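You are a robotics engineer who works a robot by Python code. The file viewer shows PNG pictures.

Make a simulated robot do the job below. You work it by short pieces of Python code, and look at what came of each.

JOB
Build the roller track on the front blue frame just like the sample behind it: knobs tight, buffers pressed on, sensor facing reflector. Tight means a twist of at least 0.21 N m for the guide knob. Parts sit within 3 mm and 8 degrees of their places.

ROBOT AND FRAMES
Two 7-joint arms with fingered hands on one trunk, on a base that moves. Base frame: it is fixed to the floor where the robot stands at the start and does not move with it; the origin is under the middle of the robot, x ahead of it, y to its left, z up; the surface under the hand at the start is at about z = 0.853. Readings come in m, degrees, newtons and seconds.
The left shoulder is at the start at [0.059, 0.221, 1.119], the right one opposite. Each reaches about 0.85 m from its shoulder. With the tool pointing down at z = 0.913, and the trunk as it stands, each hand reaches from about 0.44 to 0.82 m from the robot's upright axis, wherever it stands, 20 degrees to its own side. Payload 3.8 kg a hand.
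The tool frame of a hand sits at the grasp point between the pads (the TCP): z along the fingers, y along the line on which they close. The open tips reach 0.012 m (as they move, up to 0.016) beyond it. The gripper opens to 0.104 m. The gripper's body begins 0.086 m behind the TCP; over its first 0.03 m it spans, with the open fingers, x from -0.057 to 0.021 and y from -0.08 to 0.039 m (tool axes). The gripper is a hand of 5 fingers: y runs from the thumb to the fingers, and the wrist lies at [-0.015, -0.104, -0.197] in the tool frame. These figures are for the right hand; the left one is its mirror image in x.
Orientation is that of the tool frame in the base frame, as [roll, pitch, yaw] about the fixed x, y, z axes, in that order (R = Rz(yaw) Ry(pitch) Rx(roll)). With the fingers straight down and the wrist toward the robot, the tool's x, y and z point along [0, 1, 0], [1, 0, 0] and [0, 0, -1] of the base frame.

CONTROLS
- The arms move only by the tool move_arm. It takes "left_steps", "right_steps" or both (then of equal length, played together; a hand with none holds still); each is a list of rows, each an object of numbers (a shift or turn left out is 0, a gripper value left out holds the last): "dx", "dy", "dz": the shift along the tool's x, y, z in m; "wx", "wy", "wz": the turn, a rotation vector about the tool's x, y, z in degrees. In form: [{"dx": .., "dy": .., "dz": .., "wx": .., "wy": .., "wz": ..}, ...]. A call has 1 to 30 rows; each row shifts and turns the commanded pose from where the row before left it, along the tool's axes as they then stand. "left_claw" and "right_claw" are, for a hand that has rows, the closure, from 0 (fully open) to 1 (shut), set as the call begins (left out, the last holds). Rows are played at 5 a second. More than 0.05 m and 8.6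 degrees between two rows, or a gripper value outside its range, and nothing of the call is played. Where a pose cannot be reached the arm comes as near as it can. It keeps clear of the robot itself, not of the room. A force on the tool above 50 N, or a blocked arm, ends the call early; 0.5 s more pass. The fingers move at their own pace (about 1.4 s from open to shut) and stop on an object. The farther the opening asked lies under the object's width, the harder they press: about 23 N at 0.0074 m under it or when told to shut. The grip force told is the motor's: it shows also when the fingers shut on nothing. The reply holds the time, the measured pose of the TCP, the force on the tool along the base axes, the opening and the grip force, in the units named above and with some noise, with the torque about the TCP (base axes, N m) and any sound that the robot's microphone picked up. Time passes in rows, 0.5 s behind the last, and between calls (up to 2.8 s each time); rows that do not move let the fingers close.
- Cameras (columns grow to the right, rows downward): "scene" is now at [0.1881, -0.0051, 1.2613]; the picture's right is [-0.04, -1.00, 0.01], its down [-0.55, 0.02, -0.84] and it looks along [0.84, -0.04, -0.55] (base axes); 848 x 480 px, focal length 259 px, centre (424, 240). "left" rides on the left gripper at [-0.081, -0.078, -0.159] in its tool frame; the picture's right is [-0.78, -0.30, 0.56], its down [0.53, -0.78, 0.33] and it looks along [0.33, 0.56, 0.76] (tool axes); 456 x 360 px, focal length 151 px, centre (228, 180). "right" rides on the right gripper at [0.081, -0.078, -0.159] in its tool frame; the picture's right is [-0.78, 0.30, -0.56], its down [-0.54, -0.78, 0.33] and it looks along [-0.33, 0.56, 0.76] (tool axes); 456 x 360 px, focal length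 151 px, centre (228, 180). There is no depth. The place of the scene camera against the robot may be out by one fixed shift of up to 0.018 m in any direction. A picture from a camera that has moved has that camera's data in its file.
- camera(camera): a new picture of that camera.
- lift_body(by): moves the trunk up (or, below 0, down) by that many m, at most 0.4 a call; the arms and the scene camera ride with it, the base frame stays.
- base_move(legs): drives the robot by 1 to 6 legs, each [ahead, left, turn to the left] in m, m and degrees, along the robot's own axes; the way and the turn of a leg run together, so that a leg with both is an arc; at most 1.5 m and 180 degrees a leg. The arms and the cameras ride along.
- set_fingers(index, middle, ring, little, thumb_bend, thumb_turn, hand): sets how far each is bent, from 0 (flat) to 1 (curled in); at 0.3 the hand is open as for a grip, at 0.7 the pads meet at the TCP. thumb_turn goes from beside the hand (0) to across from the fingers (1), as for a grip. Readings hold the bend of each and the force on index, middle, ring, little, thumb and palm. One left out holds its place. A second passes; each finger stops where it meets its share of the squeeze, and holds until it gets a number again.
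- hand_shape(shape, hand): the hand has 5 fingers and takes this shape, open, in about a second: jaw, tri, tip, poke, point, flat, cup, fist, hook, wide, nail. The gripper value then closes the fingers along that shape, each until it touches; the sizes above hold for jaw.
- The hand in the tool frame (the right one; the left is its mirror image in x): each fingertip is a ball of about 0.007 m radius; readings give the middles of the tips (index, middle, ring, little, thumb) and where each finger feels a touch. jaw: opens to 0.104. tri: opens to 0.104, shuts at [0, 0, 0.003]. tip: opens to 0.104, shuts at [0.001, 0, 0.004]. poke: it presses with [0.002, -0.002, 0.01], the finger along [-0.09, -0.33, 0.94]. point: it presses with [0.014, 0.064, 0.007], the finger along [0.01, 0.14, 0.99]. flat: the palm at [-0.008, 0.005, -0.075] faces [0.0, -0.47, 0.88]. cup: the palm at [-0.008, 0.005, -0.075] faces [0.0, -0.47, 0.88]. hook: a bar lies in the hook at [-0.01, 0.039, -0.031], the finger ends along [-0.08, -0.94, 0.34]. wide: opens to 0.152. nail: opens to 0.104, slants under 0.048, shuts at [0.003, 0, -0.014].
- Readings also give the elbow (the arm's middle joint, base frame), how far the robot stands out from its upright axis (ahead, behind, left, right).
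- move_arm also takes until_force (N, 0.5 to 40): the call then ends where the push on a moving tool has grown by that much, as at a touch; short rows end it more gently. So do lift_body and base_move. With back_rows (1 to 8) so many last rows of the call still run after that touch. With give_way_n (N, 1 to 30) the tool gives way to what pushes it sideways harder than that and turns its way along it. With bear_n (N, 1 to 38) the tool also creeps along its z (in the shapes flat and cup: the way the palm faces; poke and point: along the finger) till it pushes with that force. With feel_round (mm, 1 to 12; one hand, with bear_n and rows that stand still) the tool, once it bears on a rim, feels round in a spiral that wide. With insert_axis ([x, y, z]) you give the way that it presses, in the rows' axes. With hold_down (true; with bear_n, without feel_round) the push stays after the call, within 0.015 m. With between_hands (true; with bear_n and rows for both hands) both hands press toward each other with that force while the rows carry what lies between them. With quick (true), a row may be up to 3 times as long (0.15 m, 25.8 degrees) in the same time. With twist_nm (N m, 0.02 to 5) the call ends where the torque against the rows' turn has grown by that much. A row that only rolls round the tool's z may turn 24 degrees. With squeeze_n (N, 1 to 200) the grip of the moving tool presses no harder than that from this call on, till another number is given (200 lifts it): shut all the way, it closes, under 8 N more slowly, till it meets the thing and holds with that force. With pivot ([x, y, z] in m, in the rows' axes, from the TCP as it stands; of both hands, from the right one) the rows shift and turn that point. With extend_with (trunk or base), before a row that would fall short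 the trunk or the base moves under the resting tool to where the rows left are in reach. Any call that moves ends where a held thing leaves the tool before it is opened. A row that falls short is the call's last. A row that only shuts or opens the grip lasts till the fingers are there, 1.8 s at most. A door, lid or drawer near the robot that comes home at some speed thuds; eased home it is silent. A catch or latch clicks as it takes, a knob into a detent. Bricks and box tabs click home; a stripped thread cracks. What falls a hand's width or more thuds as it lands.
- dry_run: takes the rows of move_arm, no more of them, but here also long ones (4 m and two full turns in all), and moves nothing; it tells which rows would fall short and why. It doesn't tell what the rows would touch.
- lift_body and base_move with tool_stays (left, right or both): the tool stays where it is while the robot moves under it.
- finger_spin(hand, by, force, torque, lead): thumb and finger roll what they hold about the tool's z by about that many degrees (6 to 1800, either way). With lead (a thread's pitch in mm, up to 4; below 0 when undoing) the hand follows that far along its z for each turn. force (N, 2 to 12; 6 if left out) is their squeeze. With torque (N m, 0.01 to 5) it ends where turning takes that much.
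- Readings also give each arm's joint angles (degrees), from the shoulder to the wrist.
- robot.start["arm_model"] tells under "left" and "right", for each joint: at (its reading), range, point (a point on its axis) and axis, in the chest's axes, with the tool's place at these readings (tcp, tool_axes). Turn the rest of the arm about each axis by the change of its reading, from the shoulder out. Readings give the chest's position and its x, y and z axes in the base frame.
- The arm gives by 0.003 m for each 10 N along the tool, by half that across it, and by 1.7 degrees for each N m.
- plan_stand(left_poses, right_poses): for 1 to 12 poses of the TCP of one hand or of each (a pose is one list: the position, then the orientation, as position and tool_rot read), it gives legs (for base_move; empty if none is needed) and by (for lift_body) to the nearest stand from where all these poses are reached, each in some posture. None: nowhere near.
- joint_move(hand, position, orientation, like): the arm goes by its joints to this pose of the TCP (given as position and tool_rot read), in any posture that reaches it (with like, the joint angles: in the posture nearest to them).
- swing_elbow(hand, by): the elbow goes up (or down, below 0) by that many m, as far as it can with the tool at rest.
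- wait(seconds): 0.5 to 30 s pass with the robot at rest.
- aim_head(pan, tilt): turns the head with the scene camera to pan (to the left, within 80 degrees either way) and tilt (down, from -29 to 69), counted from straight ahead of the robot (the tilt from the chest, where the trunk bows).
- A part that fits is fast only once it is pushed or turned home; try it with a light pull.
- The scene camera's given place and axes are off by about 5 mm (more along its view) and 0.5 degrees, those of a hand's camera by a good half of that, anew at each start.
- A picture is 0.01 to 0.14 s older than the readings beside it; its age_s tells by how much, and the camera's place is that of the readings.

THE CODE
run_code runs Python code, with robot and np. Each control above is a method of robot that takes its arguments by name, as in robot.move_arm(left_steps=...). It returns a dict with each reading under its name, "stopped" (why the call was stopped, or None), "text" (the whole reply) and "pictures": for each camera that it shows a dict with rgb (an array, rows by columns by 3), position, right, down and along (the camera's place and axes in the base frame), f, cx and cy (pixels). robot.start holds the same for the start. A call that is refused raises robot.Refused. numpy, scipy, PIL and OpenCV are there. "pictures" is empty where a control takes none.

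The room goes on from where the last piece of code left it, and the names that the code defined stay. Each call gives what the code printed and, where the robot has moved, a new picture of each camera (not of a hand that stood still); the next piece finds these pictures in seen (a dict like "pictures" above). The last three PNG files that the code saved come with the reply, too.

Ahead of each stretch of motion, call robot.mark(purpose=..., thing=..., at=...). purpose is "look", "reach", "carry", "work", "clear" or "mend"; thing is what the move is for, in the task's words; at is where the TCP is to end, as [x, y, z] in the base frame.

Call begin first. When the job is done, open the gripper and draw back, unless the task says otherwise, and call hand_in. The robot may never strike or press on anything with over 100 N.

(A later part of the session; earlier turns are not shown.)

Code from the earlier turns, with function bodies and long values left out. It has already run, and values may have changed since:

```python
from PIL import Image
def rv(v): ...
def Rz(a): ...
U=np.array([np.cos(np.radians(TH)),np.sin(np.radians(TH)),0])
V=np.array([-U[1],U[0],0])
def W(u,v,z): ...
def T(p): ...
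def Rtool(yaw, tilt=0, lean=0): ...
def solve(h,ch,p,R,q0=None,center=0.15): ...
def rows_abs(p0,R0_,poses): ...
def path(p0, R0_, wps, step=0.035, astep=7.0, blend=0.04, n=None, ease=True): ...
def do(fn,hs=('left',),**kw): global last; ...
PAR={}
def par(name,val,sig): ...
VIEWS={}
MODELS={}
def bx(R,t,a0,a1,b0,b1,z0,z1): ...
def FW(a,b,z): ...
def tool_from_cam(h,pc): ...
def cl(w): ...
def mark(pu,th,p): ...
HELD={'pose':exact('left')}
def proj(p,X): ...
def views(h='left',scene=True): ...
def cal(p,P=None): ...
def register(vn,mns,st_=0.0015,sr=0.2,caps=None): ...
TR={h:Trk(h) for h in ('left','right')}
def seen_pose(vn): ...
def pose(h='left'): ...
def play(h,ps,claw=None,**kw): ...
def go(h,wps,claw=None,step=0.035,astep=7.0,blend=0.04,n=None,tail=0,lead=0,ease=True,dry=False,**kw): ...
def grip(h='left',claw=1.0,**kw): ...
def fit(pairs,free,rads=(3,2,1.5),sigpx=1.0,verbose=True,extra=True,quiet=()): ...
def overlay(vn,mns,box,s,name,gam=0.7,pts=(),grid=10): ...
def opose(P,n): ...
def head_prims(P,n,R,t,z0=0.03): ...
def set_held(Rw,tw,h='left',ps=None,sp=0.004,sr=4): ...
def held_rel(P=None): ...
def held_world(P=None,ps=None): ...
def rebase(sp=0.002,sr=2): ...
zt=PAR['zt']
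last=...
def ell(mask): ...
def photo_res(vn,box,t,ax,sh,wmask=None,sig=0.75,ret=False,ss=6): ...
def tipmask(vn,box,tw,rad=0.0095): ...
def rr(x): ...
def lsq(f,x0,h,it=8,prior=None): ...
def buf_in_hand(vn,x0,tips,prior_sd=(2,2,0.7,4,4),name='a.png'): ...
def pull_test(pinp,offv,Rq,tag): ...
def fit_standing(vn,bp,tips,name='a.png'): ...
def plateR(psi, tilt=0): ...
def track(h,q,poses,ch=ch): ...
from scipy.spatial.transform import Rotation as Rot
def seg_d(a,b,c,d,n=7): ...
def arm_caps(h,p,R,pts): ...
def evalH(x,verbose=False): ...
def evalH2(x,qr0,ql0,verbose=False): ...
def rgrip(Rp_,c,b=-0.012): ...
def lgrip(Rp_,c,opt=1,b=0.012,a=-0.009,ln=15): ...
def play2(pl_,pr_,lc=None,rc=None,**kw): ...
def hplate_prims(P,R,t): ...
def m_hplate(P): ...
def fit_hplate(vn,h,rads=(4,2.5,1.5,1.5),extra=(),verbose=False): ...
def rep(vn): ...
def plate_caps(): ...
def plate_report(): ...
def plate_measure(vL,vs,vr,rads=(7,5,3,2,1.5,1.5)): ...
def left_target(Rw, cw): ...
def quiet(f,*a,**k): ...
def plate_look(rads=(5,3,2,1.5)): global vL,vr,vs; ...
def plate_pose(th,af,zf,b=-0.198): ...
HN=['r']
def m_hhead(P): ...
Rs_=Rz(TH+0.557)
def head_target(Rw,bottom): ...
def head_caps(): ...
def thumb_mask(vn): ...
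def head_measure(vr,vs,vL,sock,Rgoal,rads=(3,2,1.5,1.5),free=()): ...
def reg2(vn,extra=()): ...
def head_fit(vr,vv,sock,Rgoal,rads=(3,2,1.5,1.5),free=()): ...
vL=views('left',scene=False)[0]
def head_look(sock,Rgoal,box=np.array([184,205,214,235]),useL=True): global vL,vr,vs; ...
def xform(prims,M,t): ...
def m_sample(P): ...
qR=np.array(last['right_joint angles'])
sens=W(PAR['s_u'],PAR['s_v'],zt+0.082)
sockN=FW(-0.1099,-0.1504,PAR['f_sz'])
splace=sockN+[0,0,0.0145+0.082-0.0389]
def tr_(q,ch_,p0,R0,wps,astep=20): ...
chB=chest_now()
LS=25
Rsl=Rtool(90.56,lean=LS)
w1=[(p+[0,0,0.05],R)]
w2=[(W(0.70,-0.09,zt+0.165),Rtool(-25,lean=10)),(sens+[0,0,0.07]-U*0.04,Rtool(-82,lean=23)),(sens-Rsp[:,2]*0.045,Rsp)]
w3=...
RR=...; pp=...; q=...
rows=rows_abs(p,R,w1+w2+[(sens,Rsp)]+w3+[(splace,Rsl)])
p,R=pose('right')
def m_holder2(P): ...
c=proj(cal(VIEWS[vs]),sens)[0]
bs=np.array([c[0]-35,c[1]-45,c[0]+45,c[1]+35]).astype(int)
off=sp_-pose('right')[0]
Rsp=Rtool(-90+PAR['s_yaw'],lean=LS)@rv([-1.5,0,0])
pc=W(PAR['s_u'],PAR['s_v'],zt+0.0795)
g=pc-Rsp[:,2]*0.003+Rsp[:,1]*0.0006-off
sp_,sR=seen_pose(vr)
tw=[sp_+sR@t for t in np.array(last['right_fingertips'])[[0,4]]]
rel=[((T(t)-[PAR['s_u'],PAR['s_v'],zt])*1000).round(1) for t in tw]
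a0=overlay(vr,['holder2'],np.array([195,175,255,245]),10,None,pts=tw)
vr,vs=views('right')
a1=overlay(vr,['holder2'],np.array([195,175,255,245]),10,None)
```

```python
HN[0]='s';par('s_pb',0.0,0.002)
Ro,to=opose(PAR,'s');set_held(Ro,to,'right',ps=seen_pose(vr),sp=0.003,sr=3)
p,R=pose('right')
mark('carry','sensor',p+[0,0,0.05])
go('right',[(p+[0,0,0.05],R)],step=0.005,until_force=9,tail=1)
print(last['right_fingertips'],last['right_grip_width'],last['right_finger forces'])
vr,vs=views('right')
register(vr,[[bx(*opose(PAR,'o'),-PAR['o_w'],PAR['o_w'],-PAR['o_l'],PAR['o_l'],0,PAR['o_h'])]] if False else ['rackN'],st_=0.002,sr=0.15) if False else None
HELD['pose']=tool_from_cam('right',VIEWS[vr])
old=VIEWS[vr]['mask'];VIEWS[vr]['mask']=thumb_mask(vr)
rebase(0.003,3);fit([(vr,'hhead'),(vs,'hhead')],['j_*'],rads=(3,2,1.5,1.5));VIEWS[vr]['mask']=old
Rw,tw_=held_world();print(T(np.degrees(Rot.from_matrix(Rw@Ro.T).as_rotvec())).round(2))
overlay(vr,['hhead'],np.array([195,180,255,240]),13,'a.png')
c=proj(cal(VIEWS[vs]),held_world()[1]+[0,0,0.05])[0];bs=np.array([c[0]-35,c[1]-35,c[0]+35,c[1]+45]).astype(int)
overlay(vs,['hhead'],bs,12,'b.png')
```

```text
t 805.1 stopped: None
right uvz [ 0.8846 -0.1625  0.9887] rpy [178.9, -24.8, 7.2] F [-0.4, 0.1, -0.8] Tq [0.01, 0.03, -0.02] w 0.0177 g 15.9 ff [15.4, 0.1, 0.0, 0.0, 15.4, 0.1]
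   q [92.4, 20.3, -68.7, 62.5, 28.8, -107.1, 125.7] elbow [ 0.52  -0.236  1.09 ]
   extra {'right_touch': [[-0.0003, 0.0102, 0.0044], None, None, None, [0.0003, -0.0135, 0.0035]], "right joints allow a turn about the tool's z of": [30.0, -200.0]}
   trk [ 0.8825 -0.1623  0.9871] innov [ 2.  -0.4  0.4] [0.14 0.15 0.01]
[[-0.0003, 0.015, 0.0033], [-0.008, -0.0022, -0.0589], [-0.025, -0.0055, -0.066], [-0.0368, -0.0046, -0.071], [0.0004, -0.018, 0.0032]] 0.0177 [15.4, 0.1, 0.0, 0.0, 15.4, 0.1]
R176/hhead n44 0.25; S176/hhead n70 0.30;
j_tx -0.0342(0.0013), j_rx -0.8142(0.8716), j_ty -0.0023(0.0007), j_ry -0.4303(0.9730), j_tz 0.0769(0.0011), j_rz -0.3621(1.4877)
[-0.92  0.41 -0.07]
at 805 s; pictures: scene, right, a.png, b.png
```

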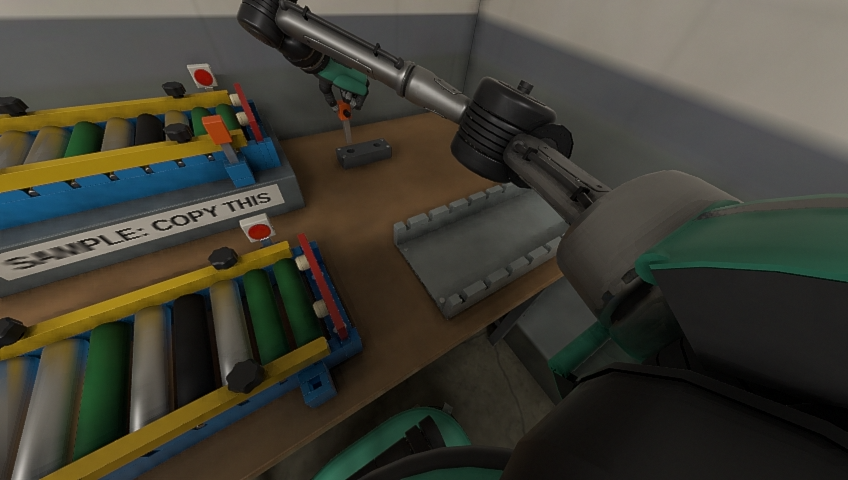

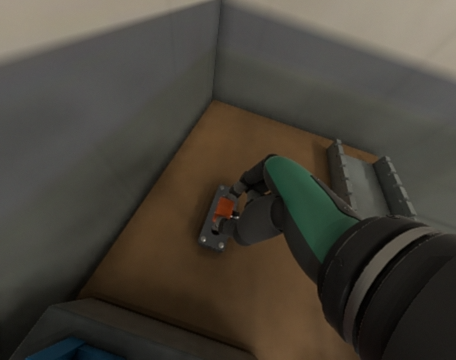

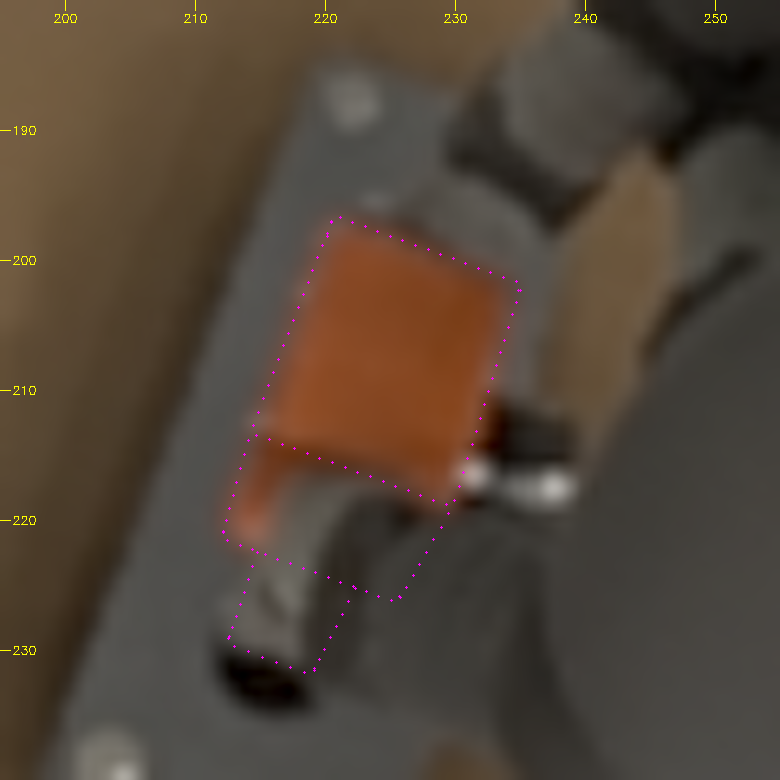

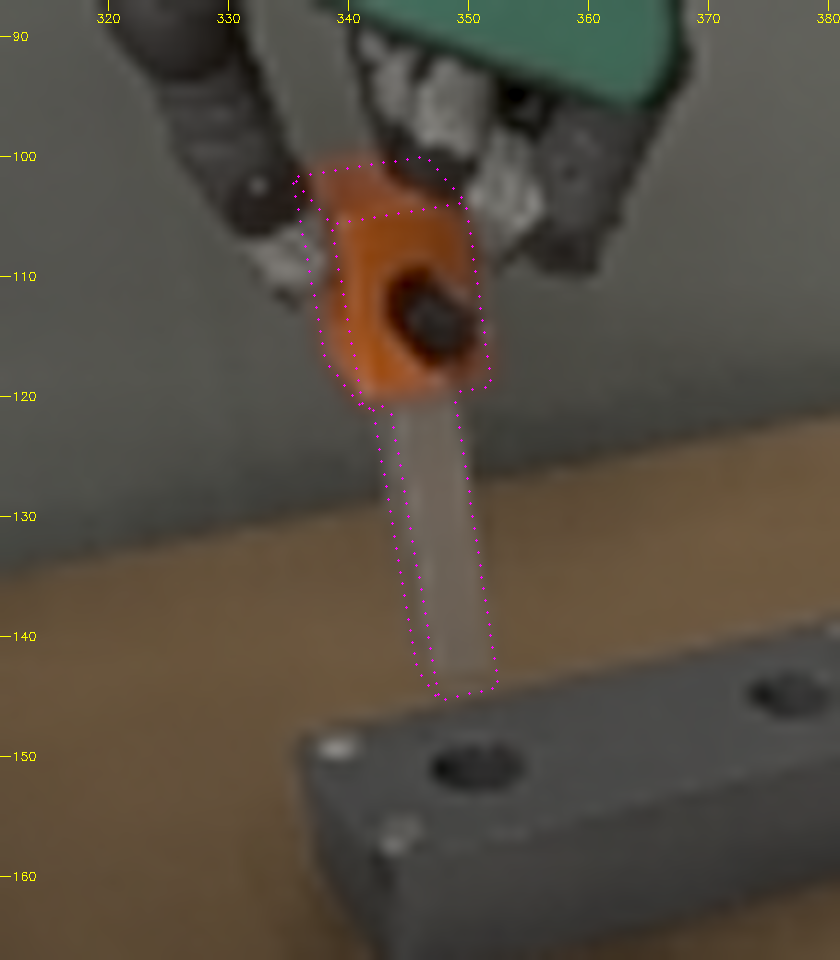

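```python
Rg_s=Rs_@Rz(180)
t2=head_target(Rg_s,sockN+[0,0,0.018]);print(T(t2[0])-[0,0,zt])
p,R=pose('right')
w3=[(p+[0,0,0.015]-U*0.015,R),(W(0.78,-0.15,zt+0.17),Rz(-120)@t2[1]),(W(0.62,-0.09,zt+0.178),Rz(-45)@t2[1]),(W(0.432,-0.025,zt+0.175),Rz(-3)@t2[1]),(t2[0]+[0,0,0.012],t2[1]),t2]
ps=path(p,R,w3,step=0.03,astep=7.5,blend=0.03);print(len(ps))
Rr,tr=held_rel()
print([tuple((T(a+b@tr)-[0,0,zt]).round(3).tolist()) for a,b in ps[-14:]])
t=robot.dry_run(right_steps=rows_abs(p,R,ps[1::2]+[ps[-1]]))['text'];print(t)
assert 'every row' in t
mark('carry','sensor',t2[0]-[0,0,0.042])
play('right',ps+[ps[-1]]*2)
print(last['right_fingertips'],last['right_grip_width'],last['right_finger forces'])
EXTRA=[(FW(0.11,-0.15,0.04),FW(0.11,-0.15,0.07),0.011),(FW(0.11,-0.15,0.088),FW(0.11,-0.15,0.092),0.026)]
head_look(sockN,Rg_s,box=np.array([200,195,245,245]))
pts=[sockN+Rs_@[a*0.0063,b*0.0063,0] for a in (-1,1) for b in (-1,1)]
c=proj(cal(VIEWS[vs]),sockN+[0,0,0.05])[0];bs=np.array([c[0]-45,c[1]-40,c[0]+45,c[1]+40]).astype(int)
overlay(vs,['hhead'],bs,11,'b.png',pts=pts,gam=0.55)
c=proj(cal(VIEWS[vL]),sockN+[0,0,0.045])[0];bl=np.array([c[0]-28,c[1]-28,c[0]+28,c[1]+28]).astype(int)
overlay(vL,['hhead'],bl,16,'c.png',pts=pts,gam=0.55)
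```

```text
[0.429  0.0615 0.1419]
31
[(0.647, -0.101, 0.092), (0.628, -0.094, 0.093), (0.608, -0.087, 0.094), (0.587, -0.08, 0.093), (0.559, -0.071, 0.093), (0.531, -0.061, 0.093), (0.504, -0.052, 0.092), (0.476, -0.043, 0.092), (0.449, -0.033, 0.091), (0.433, -0.015, 0.088), (0.429, 0.011, 0.082), (0.427, 0.044, 0.073), (0.427, 0.059, 0.065), (0.427, 0.06, 0.058)]
every row is in reach
right fingertips at the last pose, as now bent (base frame): [[0.414, 0.134, 0.991], [0.45, 0.121, 1.045], [0.469, 0.121, 1.044], [0.482, 0.123, 1.043], [0.419, 0.101, 0.992]]
t 811.6 stopped: None
right uvz [0.4285 0.0616 0.9999] rpy [-179.9, -25.2, -172.3] F [-0.3, 0.9, -0.5] Tq [-0.01, -0.02, -0.02] w 0.0173 g 15.6 ff [15.3, 0.0, 0.1, 0.0, 15.2, 0.0]
   q [76.7, 42.2, -57.0, 130.5, 112.5, -77.6, 3.7] elbow [ 0.46  -0.34   1.039]
   extra {'right_touch': [[0.002, 0.0114, 0.0038], None, None, None, [0.0, -0.013, 0.0035]], "right joints allow a turn about the tool's z of": [200.0, -170.0]}
   trk [0.4289 0.0612 1.0005] innov [-0.2  0.  -3.7] [-0.27 -0.13 -0.15]
t 812.5 stopped: None
right uvz [0.4296 0.0618 0.9944] rpy [-179.9, -25.0, -172.2] F [0.6, -0.1, -0.4] Tq [0.01, 0.02, 0.0] w 0.0173 g 16.1 ff [15.4, 0.0, 0.0, 0.0, 15.4, 0.1]
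   q [76.1, 42.4, -57.4, 130.5, 111.8, -77.3, 3.2] elbow [ 0.458 -0.337  1.04 ]
   extra {'left_mean force': [-0.02, -0.08, 0.1], 'right_mean force': [-0.28, 0.19, -0.88], 'right_touch': [[0.0019, 0.0115, 0.0044], None, None, None, [0.0004, -0.0131, 0.0026]], "right joints allow a turn about the tool's z of": [200.0, -170.0]}
   trk [0.4295 0.0614 0.9947] innov [ 1.5 -0.6 -1.2] [-0.27 -0.33 -0.05]
[[0.002, 0.0153, 0.005], [-0.008, -0.0022, -0.0589], [-0.0245, -0.0033, -0.0656], [-0.0368, -0.0046, -0.071], [0.0005, -0.0183, 0.0025]] 0.0173 [15.4, 0.0, 0.0, 0.0, 15.4, 0.1]
R177/hhead n53 0.33; S177/hhead n97 0.21; L178/hhead n67 0.25;
j_tx -0.0320(0.0004), j_rx 0.8408(0.4596), j_ty 0.0001(0.0003), j_ry 1.1515(0.2521), j_tz 0.0778(0.0005), j_rz -4.4425(0.8457)
post tip - socket (a,b,z mm) [-1.6  5.  17.6] rot (U,V,K) [1.38 1.05 4.05]
at 813 s; pictures: scene, right, a.png, b.png, c.png
```

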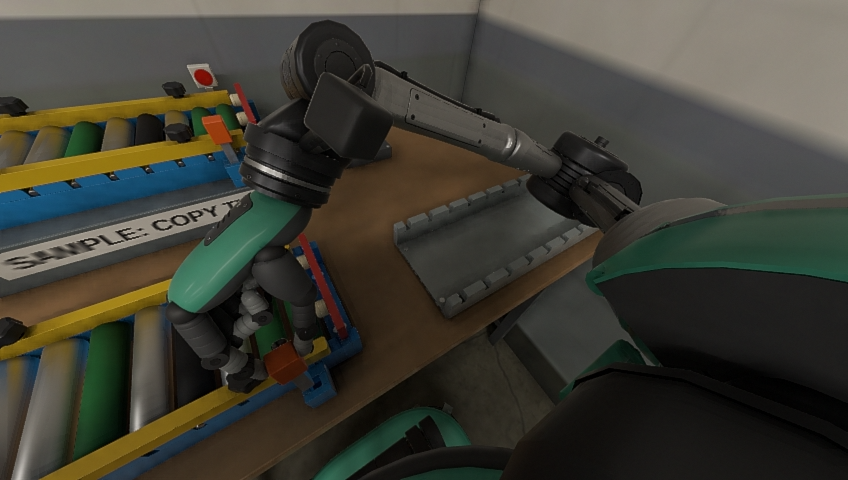

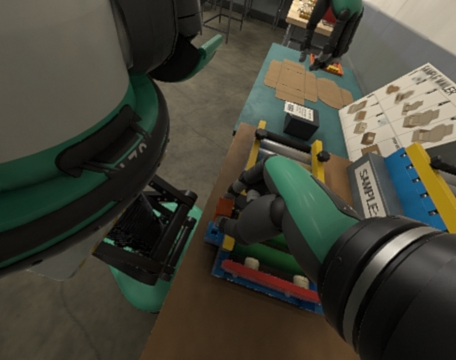

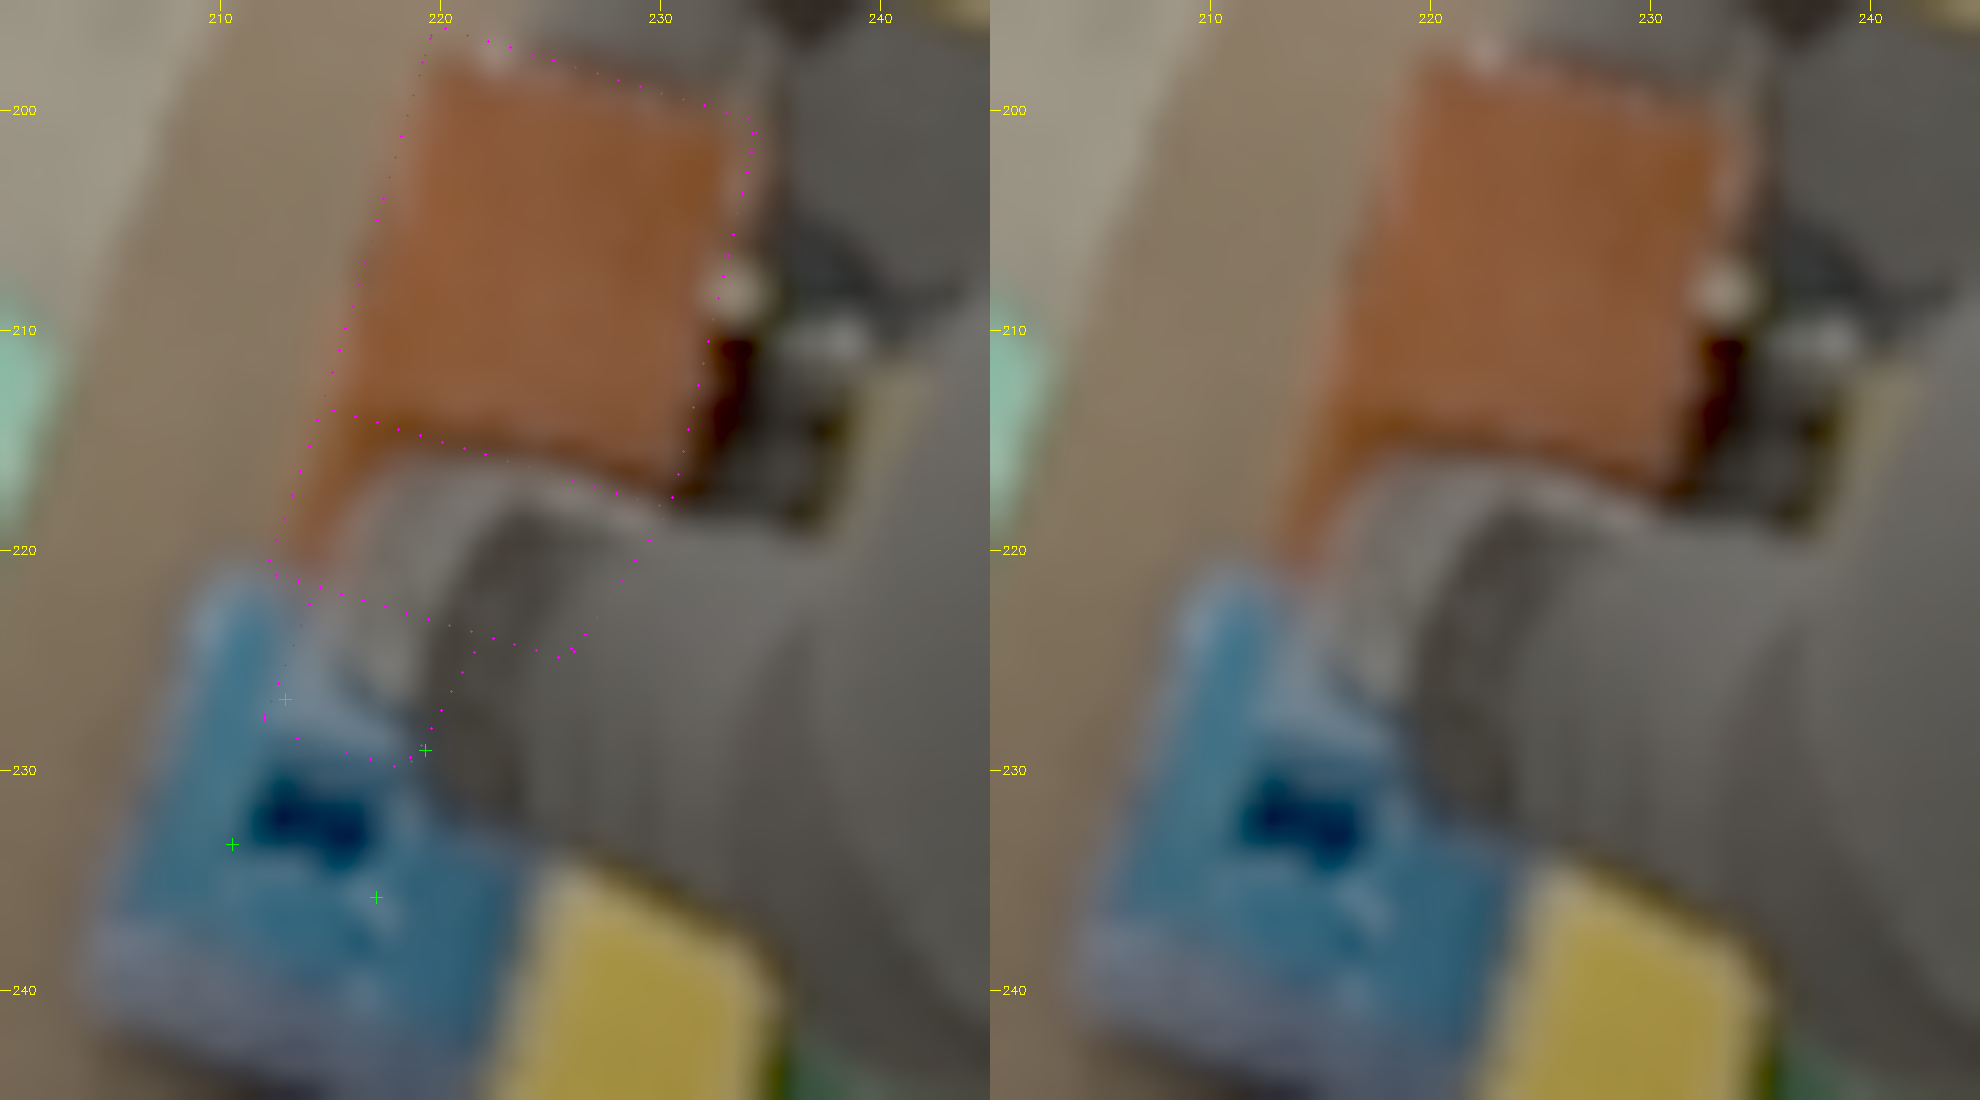

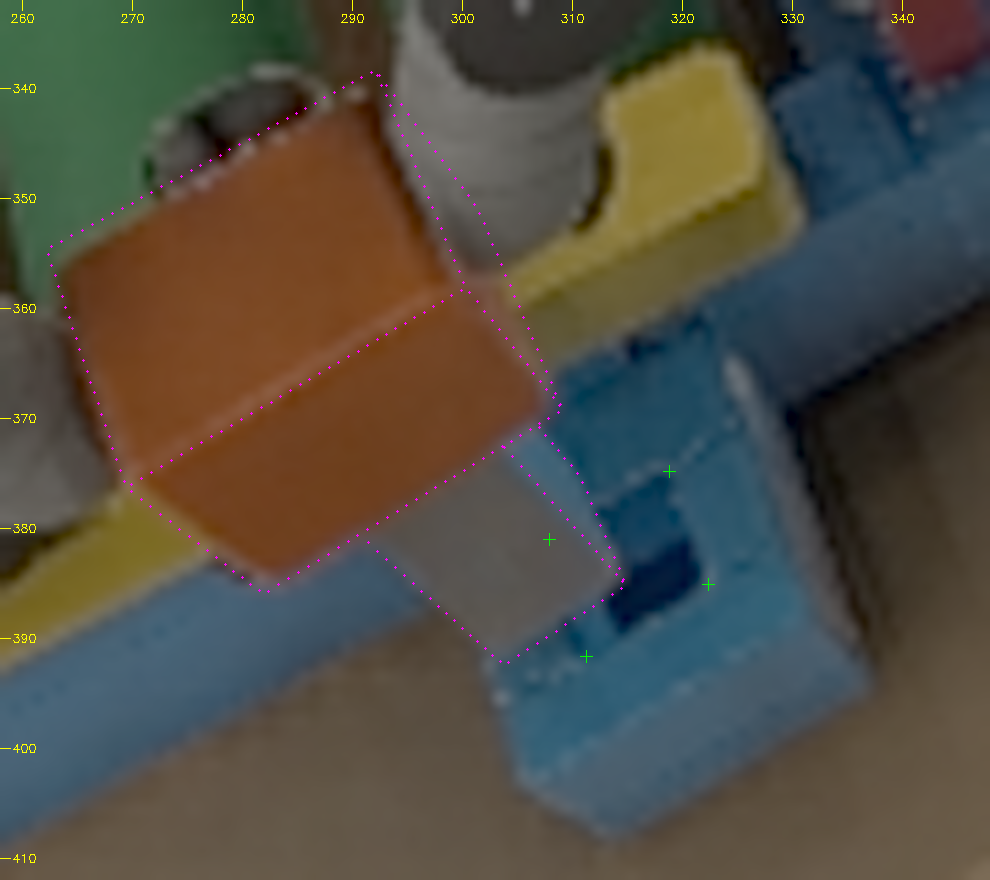

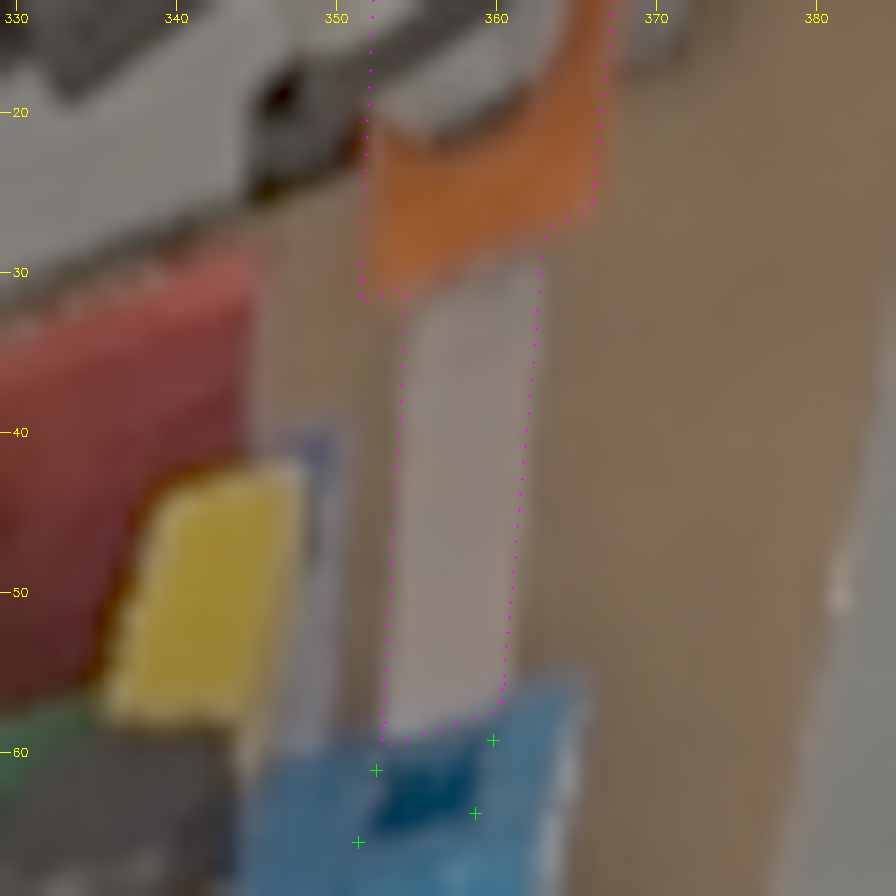

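```python
t2=head_target(Rg_s,sockN+[0,0,0.0035])
go('right',[t2],step=0.004,astep=1.2,tail=2,until_force=3)
print(last['right_fingertips'],last['right_grip_width'],last['right_finger forces'])
def near_pics():
    pts=[sockN+Rs_@[a*0.0063,b*0.0063,0] for a in (-1,1) for b in (-1,1)]
    b1=np.array([290,362,335,402]);c=proj(cal(VIEWS[vL]),sockN+[0,0,0.01])[0];b2=np.array([c[0]-15,c[1]-18,c[0]+15,c[1]+12]).astype(int)
    A=np.hstack([overlay(vs,['hhead'],b1,15,None,pts=pts,gam=0.5),overlay(vs,[],b1,15,None,gam=0.5)])
    B=np.hstack([overlay(vL,['hhead'],b2,20,None,pts=pts,gam=0.5),overlay(vL,[],b2,20,None,gam=0.5)])
    Image.fromarray(A).save('b.png');Image.fromarray(B).save('c.png')
head_look(sockN,Rg_s,box=np.array([205,215,230,240]));near_pics()
```

```text
t 814.3 stopped: None
right uvz [0.4306 0.0568 0.9825] rpy [-178.9, -24.4, -176.8] F [-0.2, 0.6, -0.7] Tq [0.0, -0.03, -0.01] w 0.0171 g 15.4 ff [15.8, 0.0, 0.1, 0.0, 15.8, 0.0]
   q [76.4, 45.7, -59.1, 133.2, 109.3, -74.4, 5.9] elbow [ 0.448 -0.35   1.043]
   extra {'left_mean force': [-0.17, 0.27, -0.12], 'right_mean force': [-0.09, -0.33, -0.44], 'right_touch': [[0.0024, 0.0113, 0.0038], None, None, None, [0.0016, -0.0129, 0.0034]], "right joints allow a turn about the tool's z of": [190.0, -180.0]}
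   trk [0.43   0.0579 0.981 ] innov [ 1.2 -1.3  1. ] [ 0.22  0.22 -0.15]
[[0.002, 0.0153, 0.005], [-0.008, -0.0022, -0.0589], [-0.0245, -0.0033, -0.0656], [-0.0368, -0.0046, -0.071], [0.0012, -0.0179, 0.0025]] 0.0171 [15.8, 0.0, 0.1, 0.0, 15.8, 0.0]
R179/hhead n56 0.33; S179/hhead n95 0.28; L180/hhead n98 0.32;
j_tx -0.0303(0.0003), j_rx 0.3753(0.4529), j_ty -0.0014(0.0003), j_ry 0.5097(0.2496), j_tz 0.0779(0.0005), j_rz 0.8162(0.8331)
post tip - socket (a,b,z mm) [-2.6 -1.8  5.4] rot (U,V,K) [-0.47  1.1  -0.54]
at 814 s; pictures: scene, right, a.png, b.png, c.png
```

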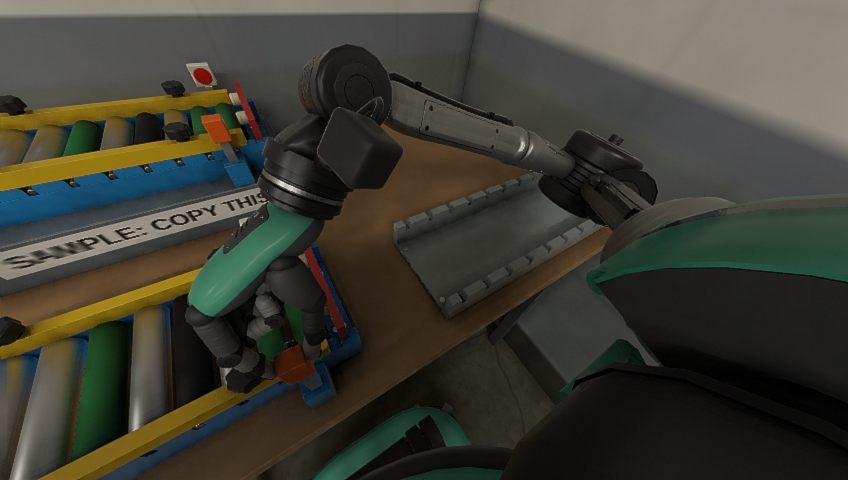

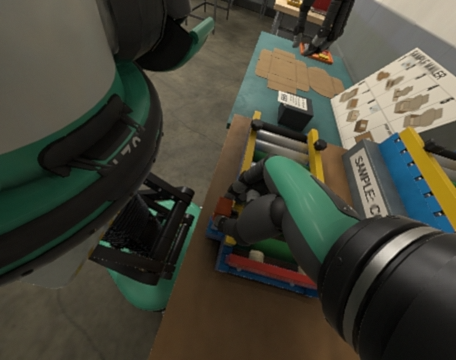

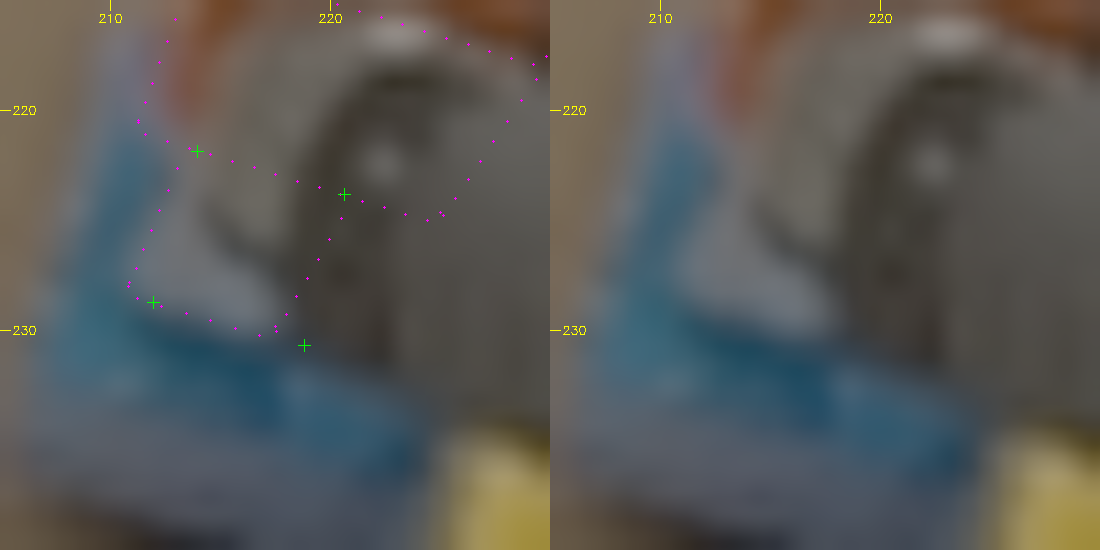

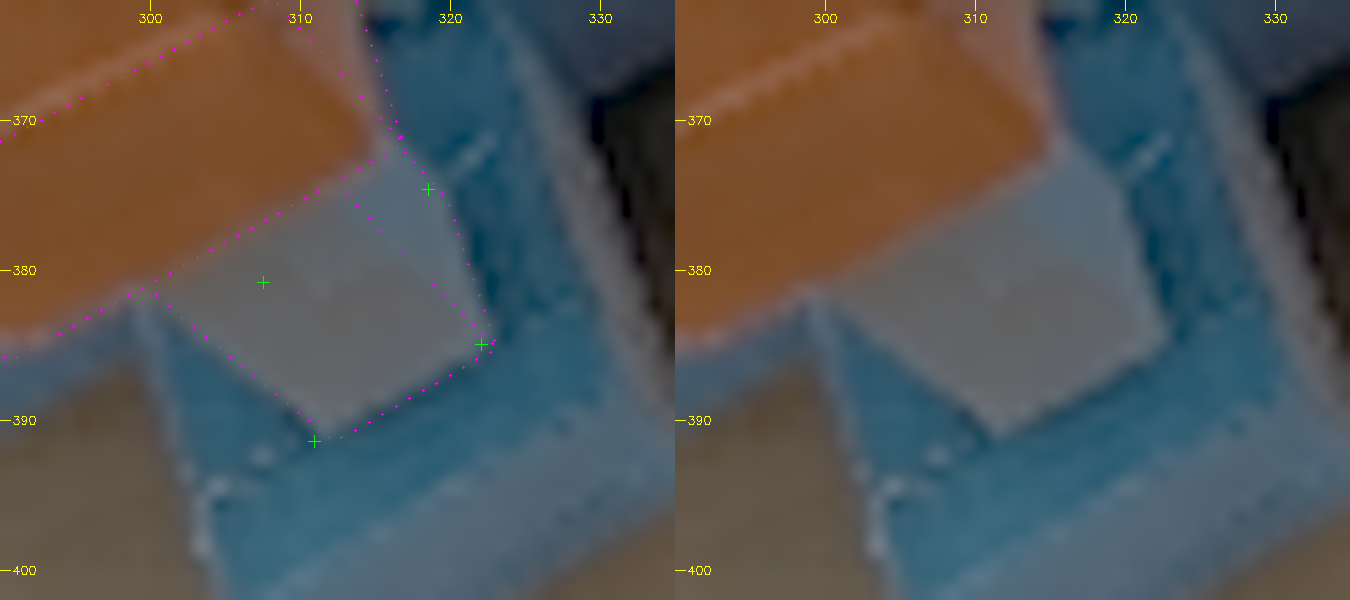

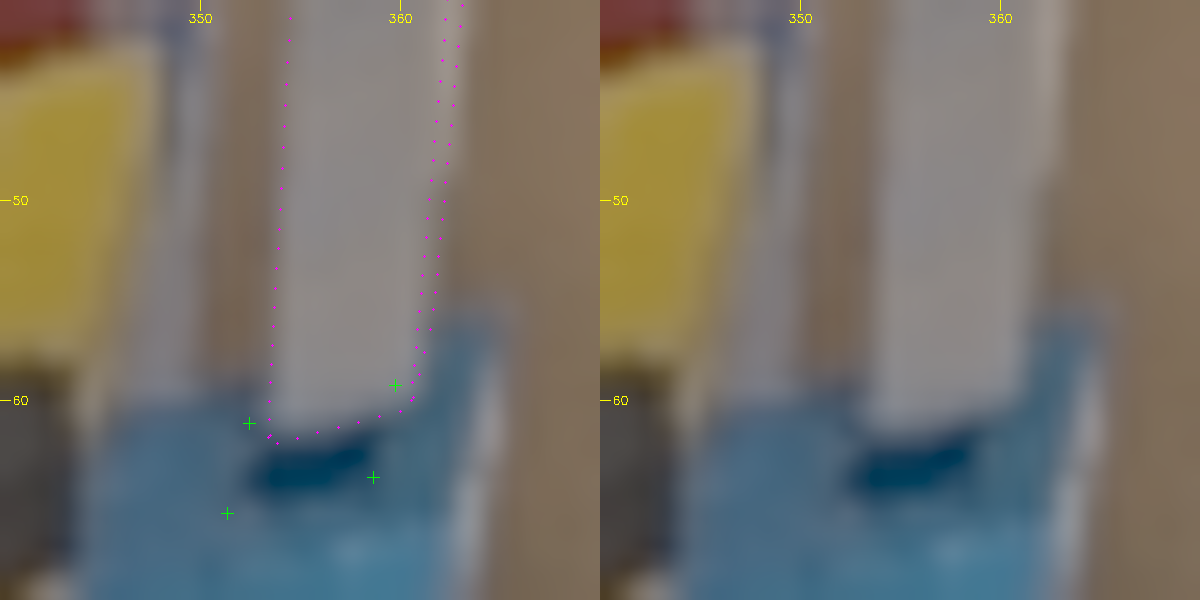

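```python
p,R=pose('right')
go('right',[(p+Rs_@[0.0024,0.0016,-0.003],R)],n=3,tail=2,until_force=3)
print(last['right_fingertips'],last['right_grip_width'],last['right_finger forces'])
head_look(sockN,Rg_s,box=np.array([205,215,230,240]));near_pics()
```

```text
t 815.6 stopped: None
right uvz [0.4328 0.0616 0.9795] rpy [-178.9, -24.4, -176.8] F [-0.4, 0.0, -0.1] Tq [-0.02, 0.02, 0.02] w 0.0171 g 15.9 ff [15.6, 0.1, 0.0, 0.0, 15.8, 0.1]
   q [76.3, 45.2, -59.5, 132.7, 108.7, -74.3, 5.8] elbow [ 0.449 -0.347  1.044]
   extra {'left_mean force': [-0.21, 0.07, -0.07], 'right_mean force': [-0.43, -0.05, -0.55], 'right_touch': [[0.0023, 0.0109, 0.004], None, None, None, [0.001, -0.0131, 0.0029]], "right joints allow a turn about the tool's z of": [190.0, -180.0]}
   trk [0.4323 0.0597 0.9783] innov [-0.2  1.   0.9] [ 0.19  0.18 -0.13]
[[0.002, 0.0153, 0.005], [-0.008, -0.0022, -0.0589], [-0.0245, -0.0033, -0.0656], [-0.0368, -0.0046, -0.071], [0.0012, -0.0179, 0.0025]] 0.0171 [15.6, 0.1, 0.0, 0.0, 15.8, 0.1]
R181/hhead n47 0.42; S181/hhead n94 0.24; L182/hhead n98 0.35;
j_tx -0.0307(0.0004), j_rx -0.3300(0.4443), j_ty -0.0014(0.0003), j_ry -0.1777(0.2336), j_tz 0.0775(0.0005), j_rz 0.5655(0.7991)
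post tip - socket (a,b,z mm) [-0.3  0.5  2.6] rot (U,V,K) [-0.37  0.82 -1.22]
at 816 s; pictures: scene, a.png, b.png, c.png
```

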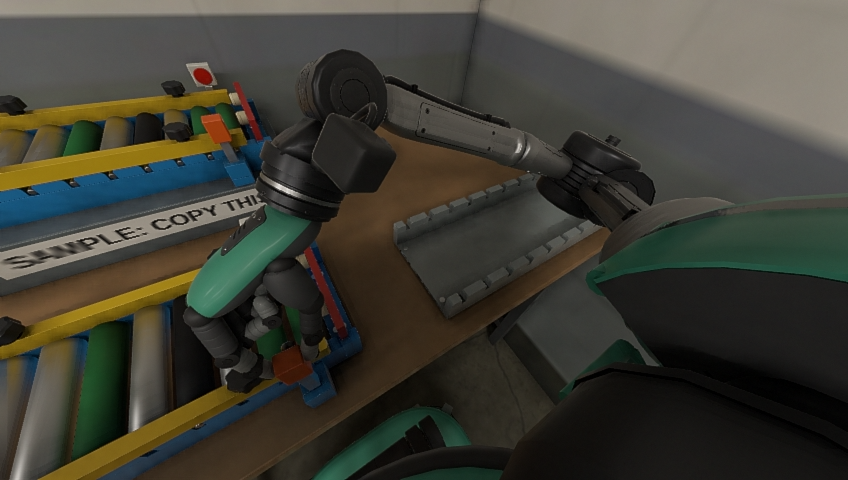

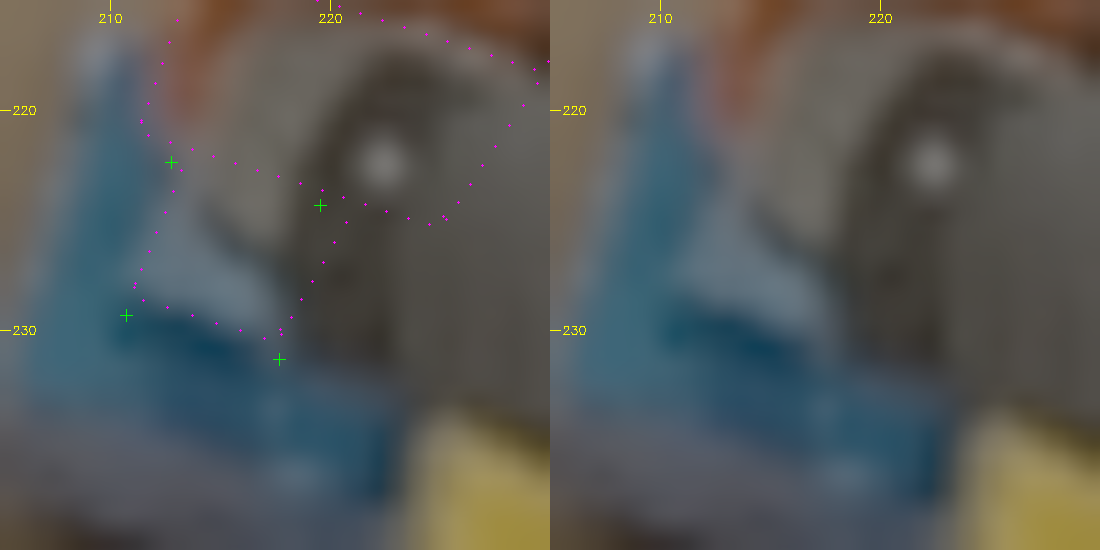

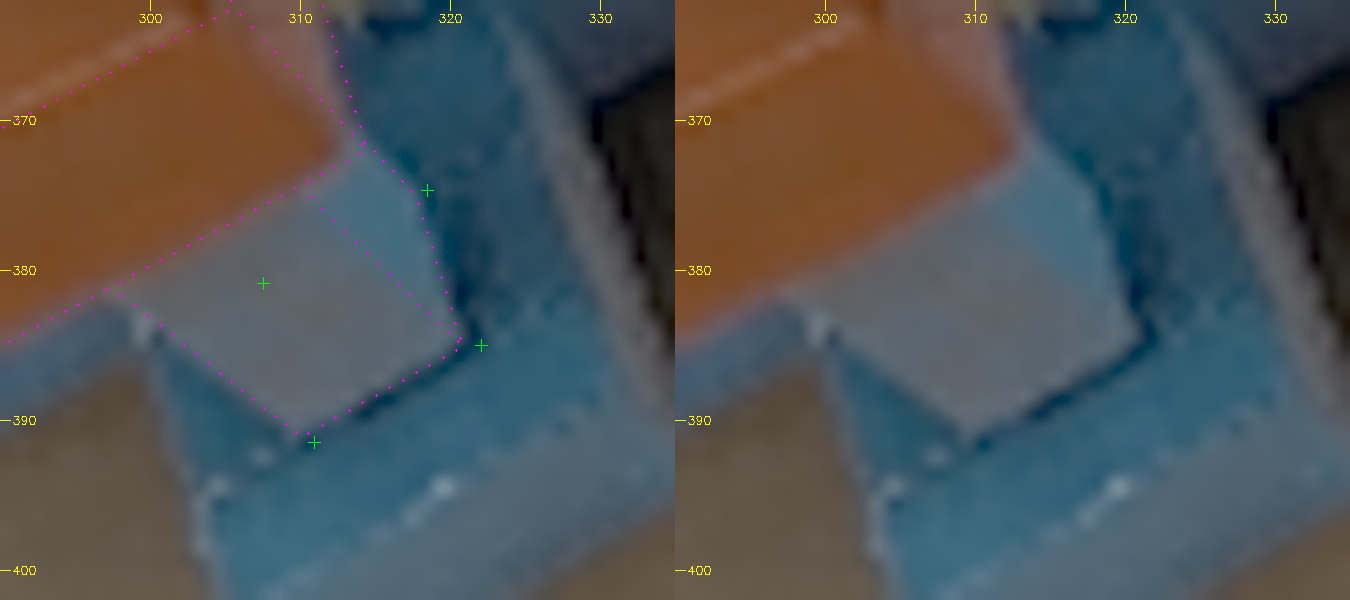

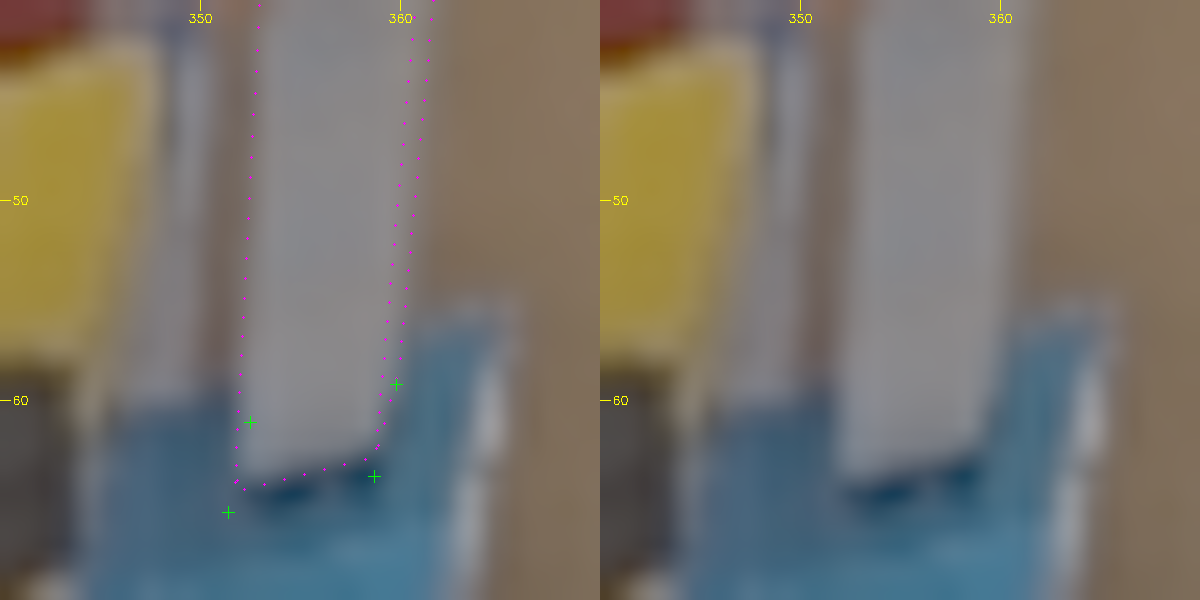

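```python
import inspect
print(pose('right'))
print(sockN, T(sockN))
```

```text
(array([0.4204, 0.1171, 0.9783]), array([[-0.9103, -0.0656, -0.4087],
       [-0.0516,  0.9976, -0.0452],
       [ 0.4107, -0.02  , -0.9116]]))
[0.4163 0.1157 0.8922] [0.4281 0.0589 0.8922]
at 816 s; pictures: none, as the robot has not moved
```

```python
p,R=pose('right')
p1=p+Rs_@np.array([0.0002,-0.0004,0]);R1=Rz(1)@R
p2=p1-np.array([0,0,0.011])
mark('carry','sensor',p2)
r=go('right',[(p1-np.array([0,0,0.0008]),R1),(p2,R1)],step=0.0012,blend=0.001,until_force=3)
head_look(sockN,Rg_s,box=np.array([205,215,230,240]));near_pics()
```

```text
t 817.7 stopped: stopped in row 8 (right hand): the force on the tool changed by as much as was asked; the commanded pose now lies on the row's line, as far along as the tool got
right uvz [0.4319 0.0605 0.9734] rpy [-178.9, -24.4, -175.9] F [-0.2, 0.4, -1.0] Tq [0.09, -0.02, 0.0] w 0.0167 g 17.0 ff [16.2, 0.0, 0.0, 0.0, 15.4, 0.0]
   q [75.5, 45.2, -60.0, 132.6, 108.3, -74.3, 4.5] elbow [ 0.45  -0.349  1.037]
   extra {'right_touch': [[0.0013, 0.0115, 0.0039], None, None, None, [0.0021, -0.0132, 0.003]], "right joints allow a turn about the tool's z of": [190.0, -180.0], 'stopped in row 8 (right hand)': "the force on the tool changed by as much as was asked; the commanded pose now lies on the row's line, as far along as the tool got"}
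   trk [0.4325 0.0595 0.9731] innov [-0.2  0.6 -0.3] [ 0.15  0.14 -0.21]
R183/hhead n47 0.41; S183/hhead n86 0.28; L184/hhead n98 0.41;
j_tx -0.0322(0.0004), j_rx -0.4458(0.4838), j_ty -0.0012(0.0003), j_ry -1.0859(0.2565), j_tz 0.0774(0.0004), j_rz 1.8031(0.9159)
post tip - socket (a,b,z mm) [ 0.9  0.7 -3.5] rot (U,V,K) [-0.74 -0.22 -2.17]
at 818 s; pictures: scene, right, a.png, b.png, c.png
```

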